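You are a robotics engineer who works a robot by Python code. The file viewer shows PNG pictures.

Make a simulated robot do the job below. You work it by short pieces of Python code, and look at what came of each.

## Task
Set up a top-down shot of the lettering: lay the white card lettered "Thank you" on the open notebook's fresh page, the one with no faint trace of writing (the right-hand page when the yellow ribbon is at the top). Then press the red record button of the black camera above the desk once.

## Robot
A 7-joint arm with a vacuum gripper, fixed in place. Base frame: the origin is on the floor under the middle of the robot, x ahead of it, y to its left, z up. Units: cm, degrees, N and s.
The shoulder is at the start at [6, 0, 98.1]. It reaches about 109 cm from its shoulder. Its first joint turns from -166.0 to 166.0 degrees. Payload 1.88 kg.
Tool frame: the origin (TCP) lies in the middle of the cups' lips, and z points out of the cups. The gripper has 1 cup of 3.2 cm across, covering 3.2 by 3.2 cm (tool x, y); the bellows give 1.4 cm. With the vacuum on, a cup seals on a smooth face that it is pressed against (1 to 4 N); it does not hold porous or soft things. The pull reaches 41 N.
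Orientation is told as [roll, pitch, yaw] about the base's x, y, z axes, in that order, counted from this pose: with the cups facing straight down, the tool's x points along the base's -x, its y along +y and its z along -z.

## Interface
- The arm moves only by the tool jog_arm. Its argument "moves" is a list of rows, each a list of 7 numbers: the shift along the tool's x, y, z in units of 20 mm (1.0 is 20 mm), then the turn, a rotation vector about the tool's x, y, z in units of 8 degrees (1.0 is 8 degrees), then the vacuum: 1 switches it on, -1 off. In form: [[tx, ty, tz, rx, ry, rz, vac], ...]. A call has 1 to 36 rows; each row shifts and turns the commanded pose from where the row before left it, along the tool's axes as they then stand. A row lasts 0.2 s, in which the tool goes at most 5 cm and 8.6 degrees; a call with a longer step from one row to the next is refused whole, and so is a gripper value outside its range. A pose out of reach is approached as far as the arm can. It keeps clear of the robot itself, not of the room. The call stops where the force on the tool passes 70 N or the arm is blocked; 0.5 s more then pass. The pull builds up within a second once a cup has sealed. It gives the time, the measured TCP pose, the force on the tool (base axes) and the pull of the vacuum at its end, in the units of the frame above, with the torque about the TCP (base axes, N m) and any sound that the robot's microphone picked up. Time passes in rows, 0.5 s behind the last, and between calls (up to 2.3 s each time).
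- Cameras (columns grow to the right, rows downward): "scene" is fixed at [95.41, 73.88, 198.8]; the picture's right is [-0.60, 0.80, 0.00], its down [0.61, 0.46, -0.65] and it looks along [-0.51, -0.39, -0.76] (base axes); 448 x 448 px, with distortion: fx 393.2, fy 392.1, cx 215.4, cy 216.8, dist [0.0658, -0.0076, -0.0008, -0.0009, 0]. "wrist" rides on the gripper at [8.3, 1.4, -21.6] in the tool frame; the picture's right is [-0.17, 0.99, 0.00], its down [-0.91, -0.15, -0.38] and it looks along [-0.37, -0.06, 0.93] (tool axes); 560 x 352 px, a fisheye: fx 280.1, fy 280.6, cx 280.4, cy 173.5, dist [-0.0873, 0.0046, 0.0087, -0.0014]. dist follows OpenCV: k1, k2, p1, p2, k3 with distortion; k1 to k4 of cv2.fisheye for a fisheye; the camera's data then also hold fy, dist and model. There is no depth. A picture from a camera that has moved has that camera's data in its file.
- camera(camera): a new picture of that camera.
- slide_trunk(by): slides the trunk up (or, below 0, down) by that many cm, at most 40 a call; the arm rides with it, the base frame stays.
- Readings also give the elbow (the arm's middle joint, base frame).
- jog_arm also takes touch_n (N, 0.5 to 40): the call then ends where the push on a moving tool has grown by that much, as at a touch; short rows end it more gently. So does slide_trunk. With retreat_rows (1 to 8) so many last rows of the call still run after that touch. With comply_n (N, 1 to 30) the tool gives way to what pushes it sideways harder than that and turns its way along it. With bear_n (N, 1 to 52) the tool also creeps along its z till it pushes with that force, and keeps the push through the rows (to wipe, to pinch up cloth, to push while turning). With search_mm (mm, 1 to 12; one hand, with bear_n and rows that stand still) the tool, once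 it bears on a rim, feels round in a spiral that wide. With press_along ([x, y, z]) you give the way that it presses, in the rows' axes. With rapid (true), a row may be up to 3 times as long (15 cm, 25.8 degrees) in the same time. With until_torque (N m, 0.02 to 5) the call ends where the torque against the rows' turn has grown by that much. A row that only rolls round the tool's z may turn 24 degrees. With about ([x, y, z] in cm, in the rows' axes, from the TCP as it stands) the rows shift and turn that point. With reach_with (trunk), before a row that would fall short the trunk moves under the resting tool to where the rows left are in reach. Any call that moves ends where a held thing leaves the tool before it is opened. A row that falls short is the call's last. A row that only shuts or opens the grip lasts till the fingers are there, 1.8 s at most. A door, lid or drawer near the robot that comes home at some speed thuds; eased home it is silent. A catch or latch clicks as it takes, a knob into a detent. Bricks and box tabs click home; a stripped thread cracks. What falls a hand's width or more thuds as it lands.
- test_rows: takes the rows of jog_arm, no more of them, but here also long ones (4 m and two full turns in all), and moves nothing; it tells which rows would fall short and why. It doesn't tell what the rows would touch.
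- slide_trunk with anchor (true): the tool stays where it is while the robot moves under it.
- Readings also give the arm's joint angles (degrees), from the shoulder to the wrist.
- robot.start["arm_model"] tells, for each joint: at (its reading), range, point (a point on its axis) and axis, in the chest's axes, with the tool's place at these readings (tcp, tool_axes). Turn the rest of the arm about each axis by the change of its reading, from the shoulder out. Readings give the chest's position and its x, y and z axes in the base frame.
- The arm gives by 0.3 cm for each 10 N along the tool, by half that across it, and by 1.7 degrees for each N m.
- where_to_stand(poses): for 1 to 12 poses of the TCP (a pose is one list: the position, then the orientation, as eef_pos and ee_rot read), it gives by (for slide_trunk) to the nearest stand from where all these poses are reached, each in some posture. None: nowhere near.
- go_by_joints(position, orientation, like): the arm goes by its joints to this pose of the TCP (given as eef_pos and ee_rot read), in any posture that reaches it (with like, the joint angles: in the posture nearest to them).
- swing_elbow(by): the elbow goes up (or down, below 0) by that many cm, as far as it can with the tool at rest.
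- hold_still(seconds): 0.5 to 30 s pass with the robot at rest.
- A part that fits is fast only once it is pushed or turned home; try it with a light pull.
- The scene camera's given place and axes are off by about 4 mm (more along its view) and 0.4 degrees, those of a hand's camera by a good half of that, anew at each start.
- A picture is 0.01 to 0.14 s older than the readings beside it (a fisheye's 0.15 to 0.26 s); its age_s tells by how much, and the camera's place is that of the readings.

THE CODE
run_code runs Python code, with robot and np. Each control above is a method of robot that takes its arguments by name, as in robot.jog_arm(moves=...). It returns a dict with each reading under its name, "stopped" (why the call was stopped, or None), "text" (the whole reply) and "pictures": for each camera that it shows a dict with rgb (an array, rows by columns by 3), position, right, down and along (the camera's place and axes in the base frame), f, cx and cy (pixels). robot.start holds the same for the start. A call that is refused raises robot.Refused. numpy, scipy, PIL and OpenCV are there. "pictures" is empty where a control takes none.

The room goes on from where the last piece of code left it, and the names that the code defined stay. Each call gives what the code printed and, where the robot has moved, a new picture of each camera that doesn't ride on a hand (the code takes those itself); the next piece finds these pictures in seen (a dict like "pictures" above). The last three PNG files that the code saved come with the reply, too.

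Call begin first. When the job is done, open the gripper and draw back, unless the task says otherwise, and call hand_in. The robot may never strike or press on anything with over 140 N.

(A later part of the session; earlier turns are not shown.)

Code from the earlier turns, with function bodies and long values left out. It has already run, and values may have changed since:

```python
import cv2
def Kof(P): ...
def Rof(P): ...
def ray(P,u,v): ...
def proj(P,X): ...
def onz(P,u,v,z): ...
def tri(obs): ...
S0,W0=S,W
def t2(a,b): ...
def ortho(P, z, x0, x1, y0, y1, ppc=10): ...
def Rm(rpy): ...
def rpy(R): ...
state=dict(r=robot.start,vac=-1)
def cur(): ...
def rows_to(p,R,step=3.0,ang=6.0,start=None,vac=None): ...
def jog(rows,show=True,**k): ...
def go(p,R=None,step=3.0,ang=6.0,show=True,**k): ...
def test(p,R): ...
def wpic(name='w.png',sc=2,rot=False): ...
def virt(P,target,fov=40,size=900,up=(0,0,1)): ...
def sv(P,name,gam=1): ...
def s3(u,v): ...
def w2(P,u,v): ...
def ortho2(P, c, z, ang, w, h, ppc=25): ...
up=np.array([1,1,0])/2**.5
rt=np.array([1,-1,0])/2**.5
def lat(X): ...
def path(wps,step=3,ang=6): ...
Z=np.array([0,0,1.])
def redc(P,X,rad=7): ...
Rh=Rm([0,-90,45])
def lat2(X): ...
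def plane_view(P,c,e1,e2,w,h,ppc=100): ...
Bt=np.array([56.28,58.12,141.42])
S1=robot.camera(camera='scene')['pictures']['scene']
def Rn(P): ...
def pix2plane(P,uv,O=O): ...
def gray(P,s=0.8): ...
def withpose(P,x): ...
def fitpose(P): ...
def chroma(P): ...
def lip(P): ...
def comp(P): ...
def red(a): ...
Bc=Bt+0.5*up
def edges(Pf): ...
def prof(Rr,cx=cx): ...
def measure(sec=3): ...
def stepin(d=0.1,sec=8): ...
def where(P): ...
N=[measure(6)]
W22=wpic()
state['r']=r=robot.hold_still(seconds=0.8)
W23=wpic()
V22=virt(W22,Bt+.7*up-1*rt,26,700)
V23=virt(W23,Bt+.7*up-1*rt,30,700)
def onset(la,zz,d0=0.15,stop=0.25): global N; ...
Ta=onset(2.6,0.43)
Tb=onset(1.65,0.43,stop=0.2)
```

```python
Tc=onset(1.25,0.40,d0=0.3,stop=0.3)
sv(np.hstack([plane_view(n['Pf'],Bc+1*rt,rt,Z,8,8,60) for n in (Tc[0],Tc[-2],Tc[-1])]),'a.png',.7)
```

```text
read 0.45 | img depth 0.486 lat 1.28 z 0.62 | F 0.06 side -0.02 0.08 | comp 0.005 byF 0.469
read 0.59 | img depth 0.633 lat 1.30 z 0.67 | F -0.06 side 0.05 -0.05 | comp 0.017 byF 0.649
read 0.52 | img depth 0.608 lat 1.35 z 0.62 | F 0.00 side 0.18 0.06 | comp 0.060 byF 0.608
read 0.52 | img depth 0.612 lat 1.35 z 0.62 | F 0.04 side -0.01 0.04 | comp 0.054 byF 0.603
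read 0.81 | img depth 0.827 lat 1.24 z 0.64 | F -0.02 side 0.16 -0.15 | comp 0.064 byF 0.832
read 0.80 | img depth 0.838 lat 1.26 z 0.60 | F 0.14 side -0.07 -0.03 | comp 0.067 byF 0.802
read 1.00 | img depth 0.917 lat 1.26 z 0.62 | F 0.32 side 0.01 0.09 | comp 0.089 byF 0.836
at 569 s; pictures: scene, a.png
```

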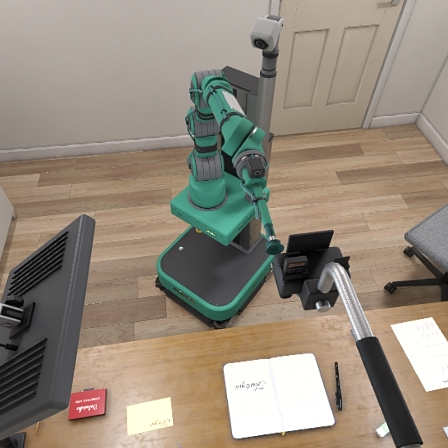

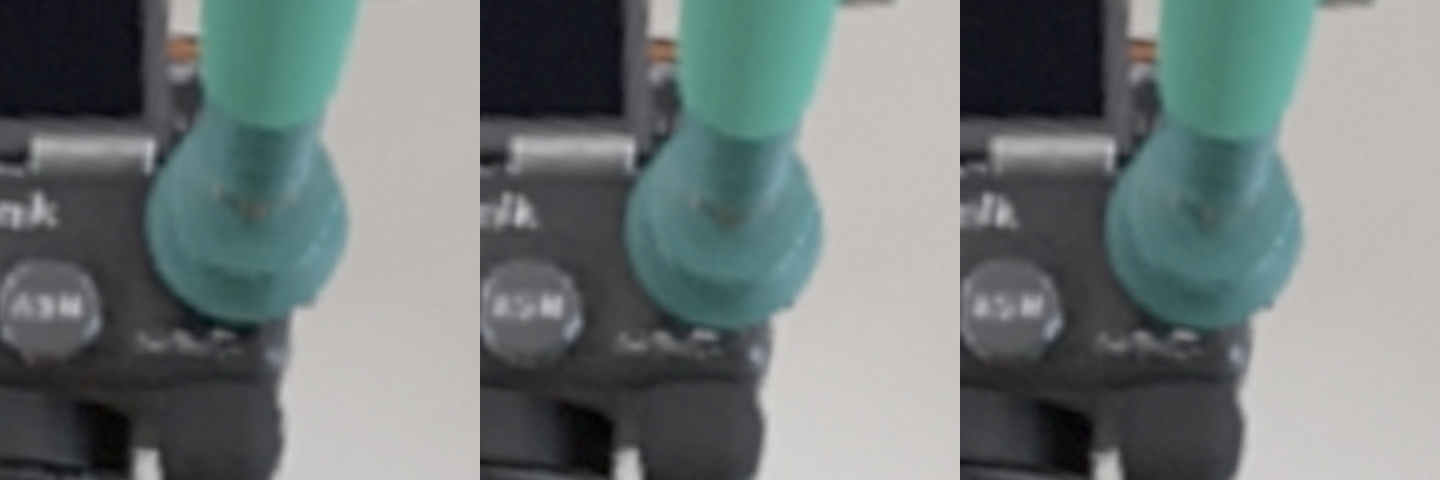

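```python
Ry=Rm([0,-90,30]); ax=Ry[:,2]
Qp=Bt+1.6*rt+0.35*Z+0.27*up
go(Qp-4*up,Rh,step=0.6,show=False)
test(Qp-4*ax,Ry)
go(Qp-4*ax,Ry,step=0.6,ang=2)
print(robot.test_rows(moves=rows_to(Qp+2.5*ax,Ry,0.5))['text'])
go(Qp-0.5*ax,Ry,step=0.25,show=False,touch_n=3)
N=[measure(3)]
print(state['r']['joint angles'])
sv(plane_view(N[-1]['Pf'],Bt+0.65*up+0.5*rt,rt,Z,7,7,110),'a.png',.7)
```

```text
every row is in reach
time_s: 572.7
eef_pos: [54.17, 55.06, 141.62]
ee_rot: [-72.5, -89.7, 102.7]
ft_force: [-0.5, 0.2, 0.7]
wrist_torque: [0.0, 0.03, 0.01]
pull: 0.1
joint angles: [-61.3, -12.3, 40.1, 50.2, -80.8, 38.4, 57.4]
elbow: [10.1, 7.52, 129.96]
joints allow a turn about the tool's z of: [140.0, -240.0]
trunk travel left (down, up): [-39.2, 19.8]
chest position: [0.04, 0.15, 94.8]
chest axes: [[1.0, 0.0, 0.0001], [0.0, 1.0, -0.0009], [-0.0001, 0.0009, 1.0]]
stops so far: 1
every row is in reach
read -0.06 | img depth -0.016 lat 1.42 z 0.63 | F -0.01 side -0.13 0.02 | comp 0.137 byF -0.012
[-59.2, -5.2, 36.7, 45.6, -77.7, 36.5, 55.7]
at 579 s; pictures: scene, a.png
```

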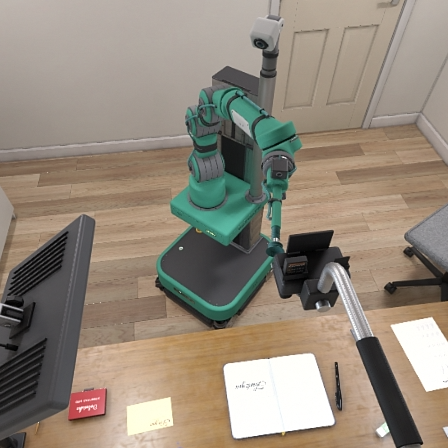

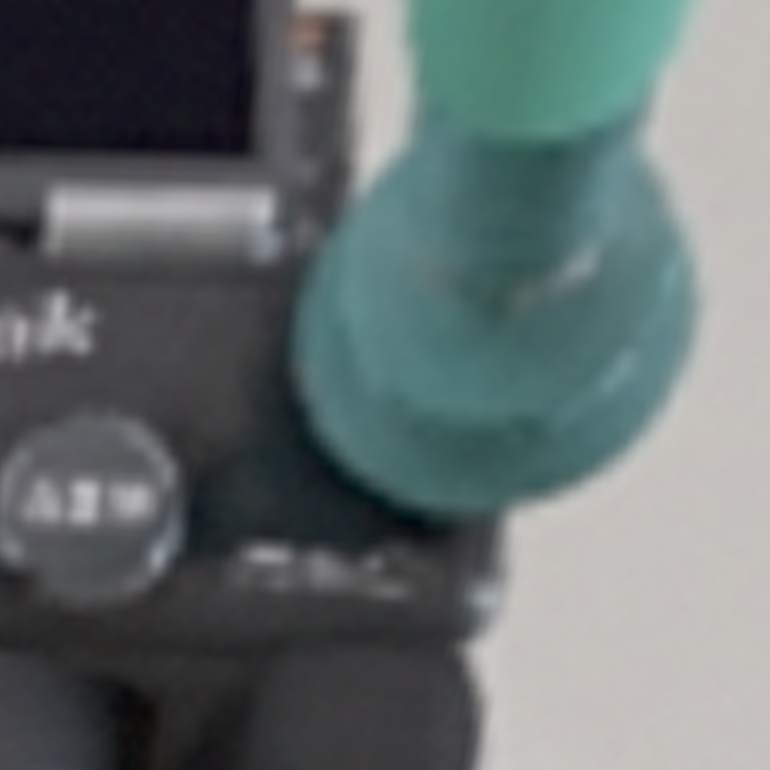

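```python
p,R=cur()
go(p+0.33*rt-0.1*Z,Ry,step=0.1,show=False,touch_n=3)
N=[measure(3)]
sv(plane_view(N[-1]['Pf'],Bt+0.65*up+0.5*rt,rt,Z,7,7,110),'a.png',.7)
```

```text
read -0.18 | img depth -0.054 lat 1.77 z 0.53 | F -0.04 side 0.06 0.02 | comp 0.168 byF -0.043
at 583 s; pictures: scene, a.png
```

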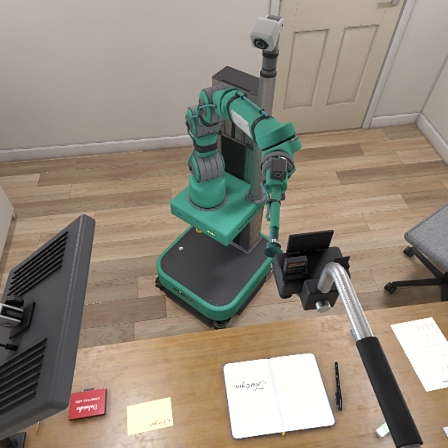

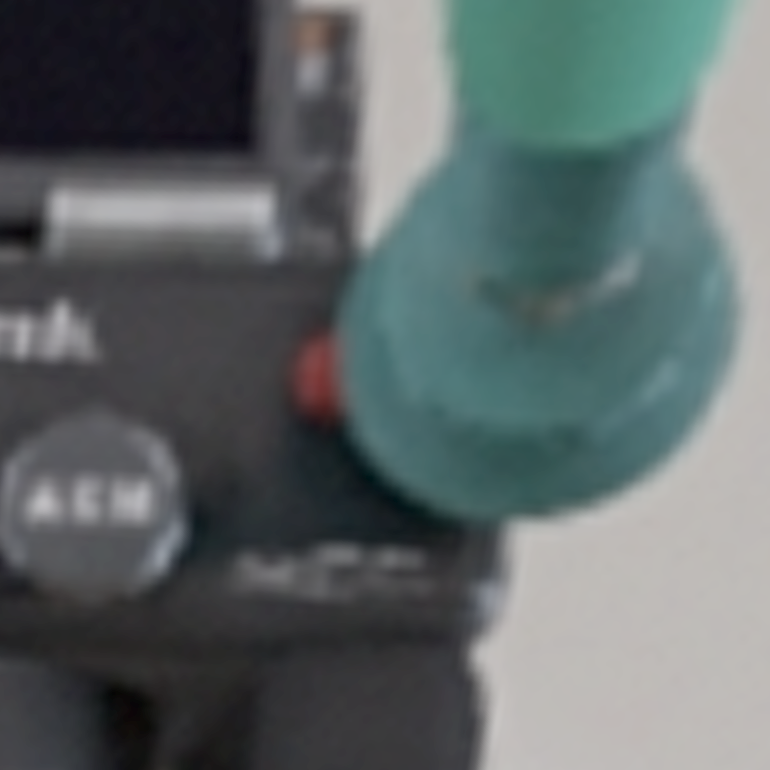

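```python
p,R=cur()
go(p-0.15*rt-0.03*Z,Ry,step=0.1,show=False,touch_n=3)
N=[measure(3)]
for i in range(8):
    stepin(0.09,6)
    if N[-1]['F']>0.25: break
sv(np.hstack([plane_view(n['Pf'],Bt+0.65*up+0.5*rt,rt,Z,5,5,100) for n in (N[0],N[-2],N[-1])]),'a.png',.7)
```

```text
read -0.08 | img depth -0.017 lat 1.66 z 0.52 | F 0.02 side -0.12 0.01 | comp 0.149 byF -0.022
read 0.01 | img depth 0.052 lat 1.66 z 0.50 | F 0.01 side 0.06 0.04 | comp 0.147 byF 0.048
read 0.01 | img depth 0.043 lat 1.66 z 0.49 | F 0.04 side 0.04 -0.10 | comp 0.160 byF 0.034
read 0.05 | img depth 0.122 lat 1.67 z 0.49 | F -0.01 side -0.04 0.04 | comp 0.147 byF 0.124
read 0.27 | img depth 0.267 lat 1.67 z 0.59 | F -0.04 side -0.02 0.04 | comp 0.166 byF 0.276
read 0.33 | img depth 0.336 lat 1.67 z 0.58 | F 0.04 side 0.02 -0.09 | comp 0.134 byF 0.326
read 0.32 | img depth 0.428 lat 1.69 z 0.58 | F 0.52 side 0.10 0.06 | comp 0.241 byF 0.294
at 628 s; pictures: scene, a.png
```

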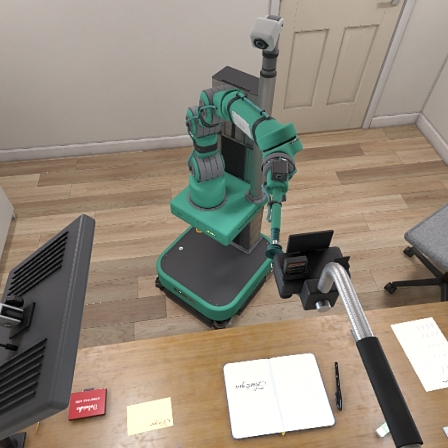

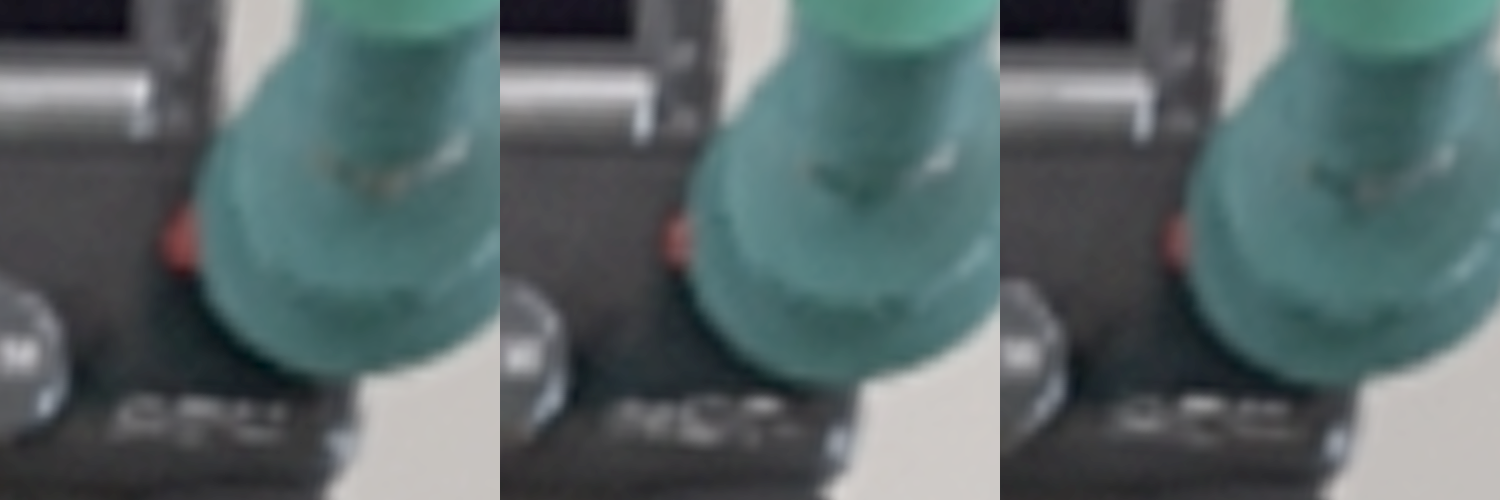

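```python
rows=[[0,0,0.1,0,0,0,-1]]*6+[[0,0,0.04,0,0,0,-1]]*12
r=jog(rows,touch_n=8)
state['r']=h=robot.hold_still(seconds=0.5)
Pp=robot.camera(camera='wrist')['pictures']['wrist']
r2=jog([[0,0,-0.4,0,0,0,-1]]*6)
print(h['text'])
Pf,tc,x=fitpose(Pp); d=tc-Bt; print('pressed: depth',d@up,'lat',d@rt,'z',d[2],'comp',comp(Pp),'F',-np.array(h['mean force'])@ax)
state['r']=robot.hold_still(seconds=0.6)
W24=wpic()
sv(np.hstack([plane_view(q,Bt+0.65*up+0.5*rt,rt,Z,5,5,100) for q in (N[-1]['Pf'],Pf,fitpose(W24)[0])]),'a.png',.7)
```

```text
time_s: 632.3
eef_pos: [59.14, 57.87, 141.79]
ee_rot: [162.8, -89.8, -132.7]
ft_force: [-3.4, -4.6, -1.6]
wrist_torque: [0.05, -0.07, 0.14]
pull: 0.0
joint angles: [-57.8, -1.0, 34.5, 43.1, -75.7, 35.3, 54.3]
elbow: [13.41, 11.96, 129.31]
joints allow a turn about the tool's z of: [140.0, -230.0]
trunk travel left (down, up): [-39.2, 19.8]
chest position: [0.03, 0.13, 94.8]
chest axes: [[1.0, 0.0, 0.0003], [0.0, 1.0, -0.0007], [-0.0003, 0.0007, 1.0]]
heard: click
stops so far: 1
stopped in row 18: the force on the tool changed by as much as was asked; the commanded pose now lies on the row's line, as far along as the tool got
time_s: 634.5
eef_pos: [55.11, 55.77, 141.74]
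ee_rot: [153.5, -90.0, -123.7]
ft_force: [-0.6, 0.1, -0.5]
wrist_torque: [0.03, -0.03, -0.01]
pull: 0.0
joint angles: [-60.7, -10.2, 39.5, 48.3, -80.4, 38.2, 57.5]
elbow: [10.62, 8.41, 129.75]
joints allow a turn about the tool's z of: [140.0, -240.0]
trunk travel left (down, up): [-39.2, 19.8]
chest position: [0.05, 0.15, 94.8]
chest axes: [[1.0, 0.0, 0.0], [0.0, 1.0, -0.001], [0.0, 0.001, 1.0]]
stops so far: 1
time_s: 632.8
eef_pos: [59.15, 57.87, 141.8]
ee_rot: [165.5, -89.8, -135.4]
ft_force: [-3.4, -4.0, -2.7]
mean force: [-3.97, -4.23, -2.54]
wrist_torque: [-0.01, -0.06, 0.09]
pull: 0.0
joint angles: [-57.8, -1.0, 34.5, 43.1, -75.7, 35.3, 54.3]
elbow: [13.41, 11.96, 129.31]
trunk travel left (down, up): [-39.2, 19.8]
chest position: [0.03, 0.13, 94.8]
chest axes: [[1.0, 0.0, 0.0003], [0.0, 1.0, -0.0007], [-0.0003, 0.0007, 1.0]]
stops so far: 1
pressed: depth 1.9346584724568496 lat 2.4459616253383643 z 0.6668051608042163 comp 1.075826910609018 F 5.553120853024222
at 635 s; pictures: scene, w.png, a.png
```

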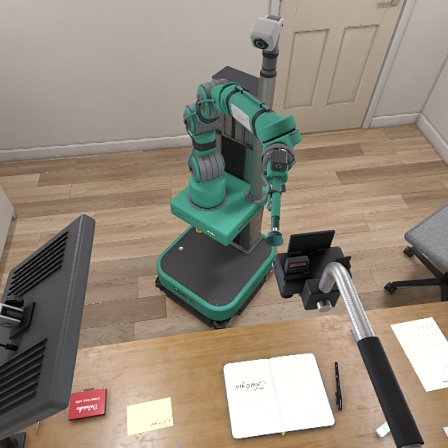

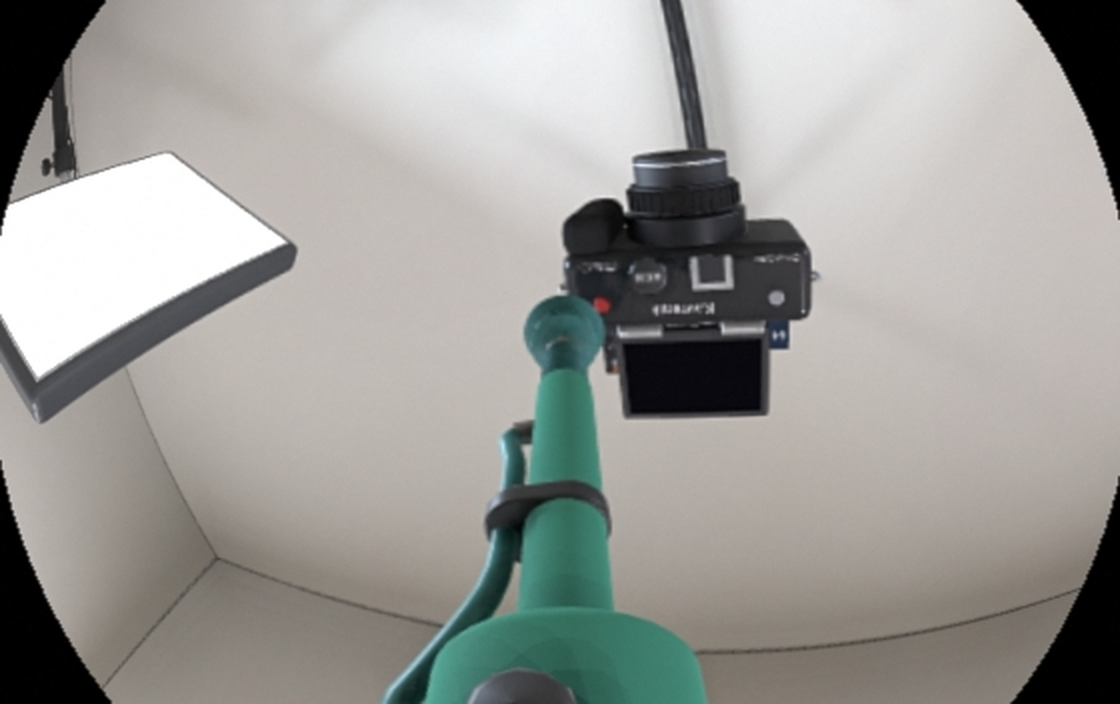

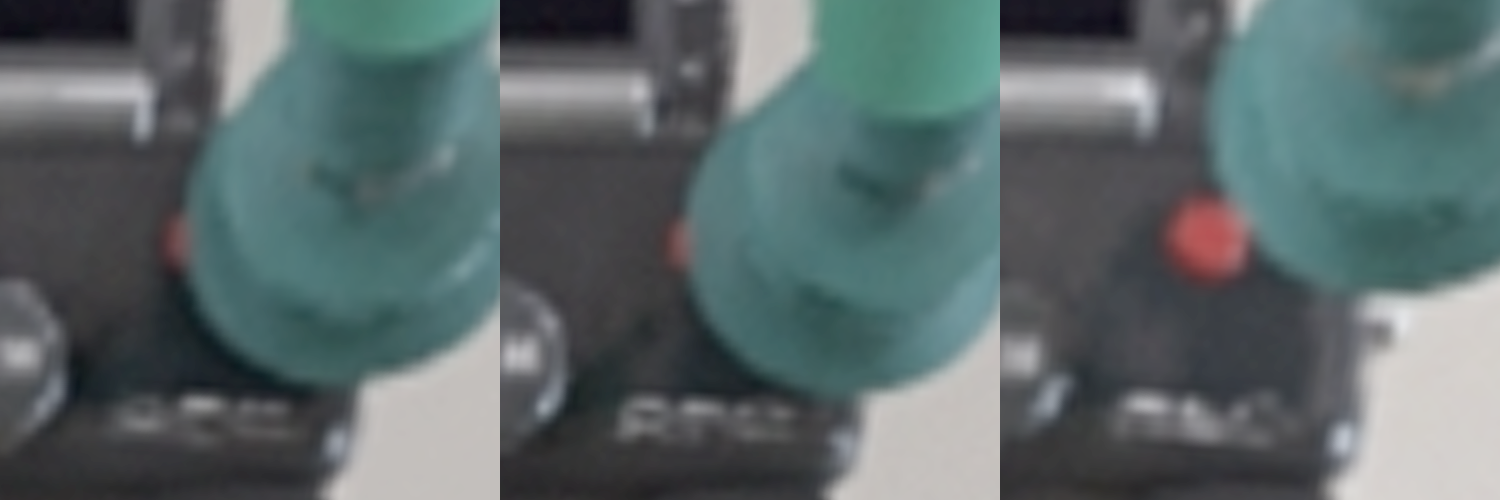

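```python
p,R=cur()
go(p-6*ax+2*rt,Rm([0,-88,38]),step=1,show=False)
r=go([46,36,126],Rm([0,-45,45]),step=2,ang=4)
state['r']=robot.hold_still(seconds=0.8)
W25=wpic()
S2=robot.camera(camera='scene')['pictures']['scene']
sv(np.hstack([cv2.resize(s['rgb'][220:448,220:448],(750,750),interpolation=cv2.INTER_CUBIC) for s in (S0,S2)]),'b.png',1)
def shift(a,b,sl):
    A=cv2.cvtColor(a['rgb'],cv2.COLOR_RGB2GRAY).astype(np.float32);Bq=cv2.cvtColor(b['rgb'],cv2.COLOR_RGB2GRAY).astype(np.float32)
    y0,y1,x0,x1=sl; res=cv2.matchTemplate(Bq[y0-8:y1+8,x0-8:x1+8],A[y0:y1,x0:x1],cv2.TM_CCOEFF_NORMED); k=np.unravel_index(res.argmax(),res.shape); return np.array(k[::-1])-8
for n,sl in dict(cam=(228,312,283,350),boom=(340,435,355,420),nb=(350,438,290,345),yellow=(396,438,122,178),pad=(385,425,72,112)).items(): print(n,shift(S0,S2,sl),shift(S0,S1,sl))
sv(ortho2(W25,[59,60],75,45,28,28,25),'a.png',3)
```

```text
time_s: 639.9
eef_pos: [45.95, 35.84, 126.03]
ee_rot: [0.4, -44.8, 44.9]
ft_force: [-0.5, 0.4, -0.6]
wrist_torque: [0.02, 0.02, 0.03]
pull: 0.1
joint angles: [-39.4, -19.7, 17.0, 76.9, -15.0, 72.0, -26.2]
elbow: [3.41, -2.33, 134.0]
joints allow a turn about the tool's z of: [200.0, -140.0]
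trunk travel left (down, up): [-39.2, 19.8]
chest position: [0.04, 0.12, 94.8]
chest axes: [[1.0, 0.0, 0.0001], [0.0, 1.0, -0.0006], [-0.0001, 0.0006, 1.0]]
stops so far: 1
cam [2 0] [0 0]
boom [1 0] [0 0]
nb [0 0] [0 0]
yellow [0 0] [0 0]
pad [0 0] [0 0]
at 641 s; pictures: scene, w.png, b.png, a.png
```

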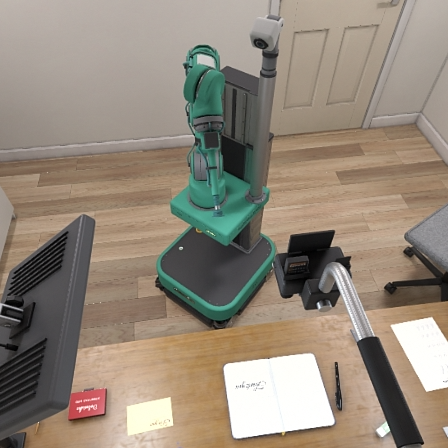

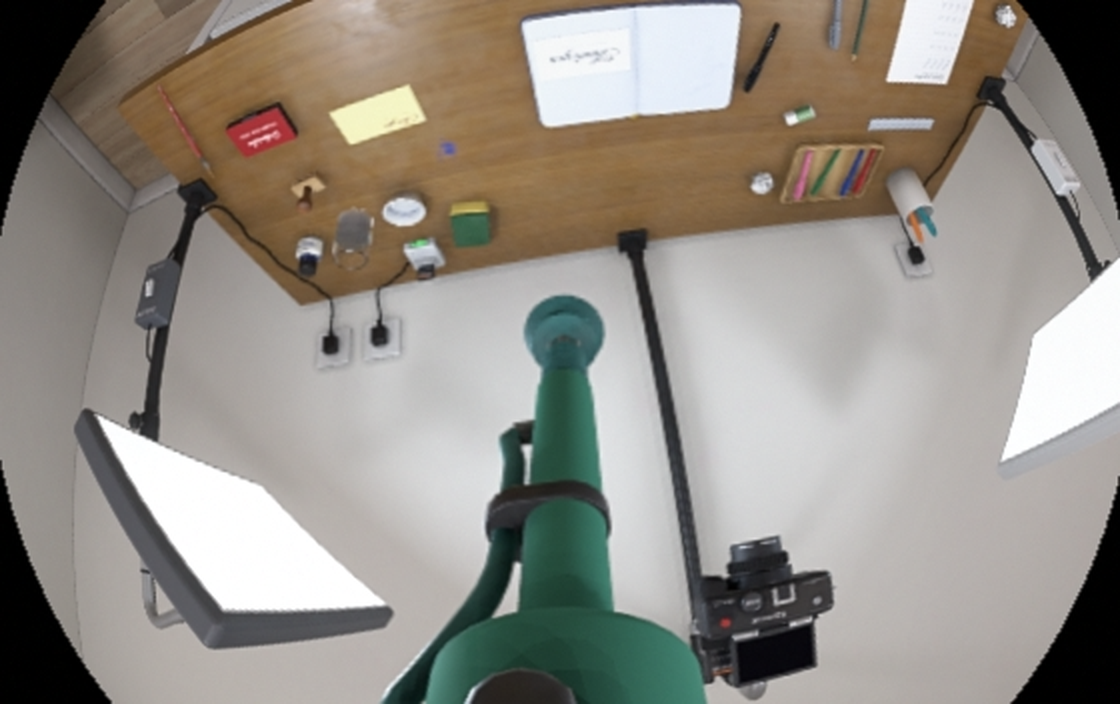

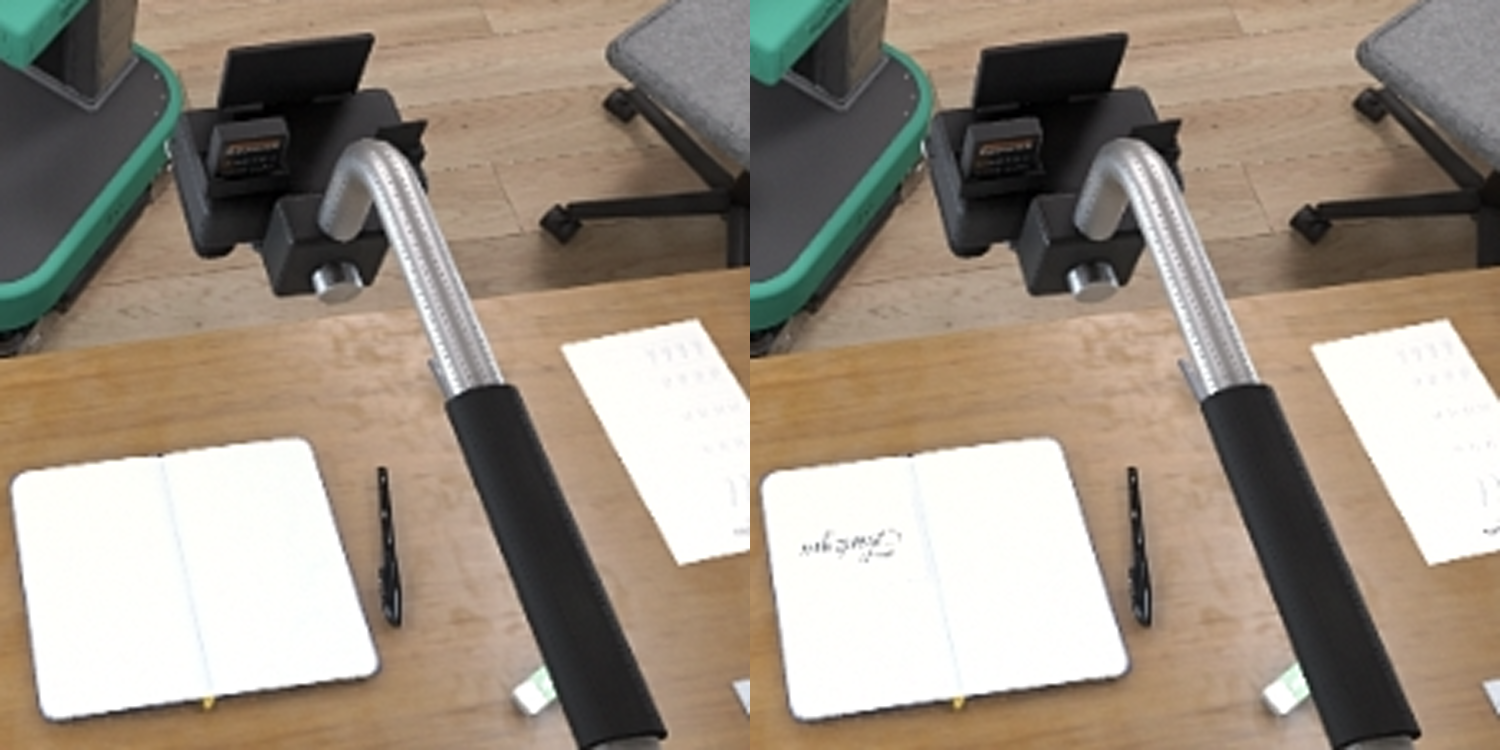

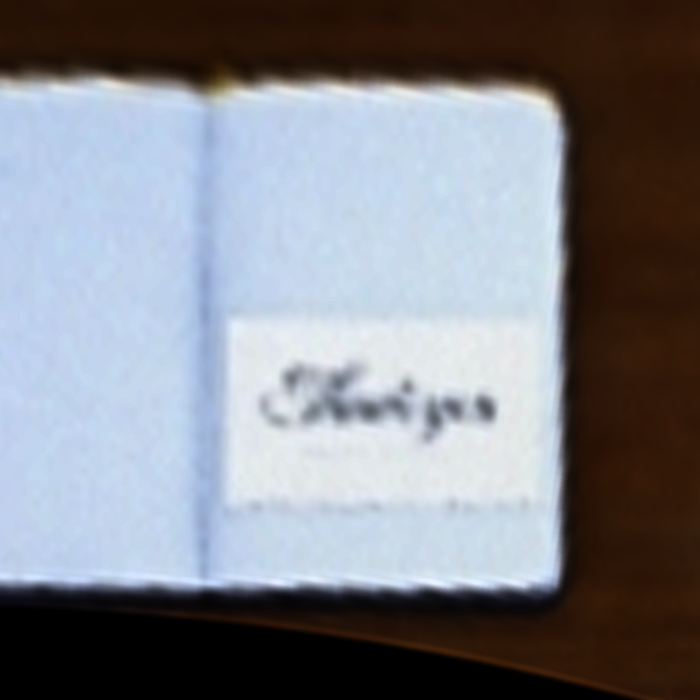

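```python
test([42,18,122],Rm([0,0,30]))
go([42,18,122],Rm([0,0,30]),step=2,ang=4)
```

```text
every row is in reach
time_s: 643.7
eef_pos: [42.13, 17.97, 121.89]
ee_rot: [0.0, -0.1, 29.9]
ft_force: [-0.7, 0.3, -0.3]
wrist_torque: [0.02, 0.02, 0.03]
pull: 0.0
joint angles: [-26.3, 3.6, 0.2, 63.4, -60.2, 148.1, -63.8]
elbow: [11.95, 2.88, 134.35]
joints allow a turn about the tool's z of: [250.0, -100.0]
trunk travel left (down, up): [-39.2, 19.8]
chest position: [0.06, 0.12, 94.8]
chest axes: [[1.0, 0.0, -0.0002], [0.0, 1.0, -0.0006], [0.0002, 0.0006, 1.0]]
stops so far: 1
at 644 s; pictures: scene
```

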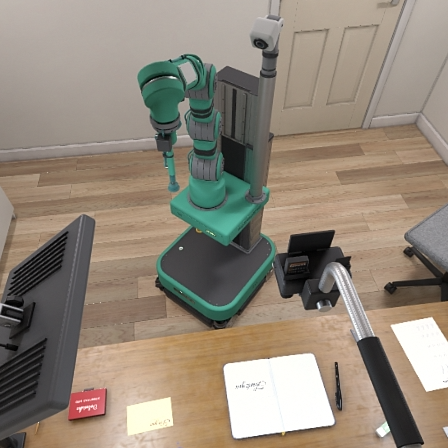

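Request:
hand_in()

```text
Handed in.
```

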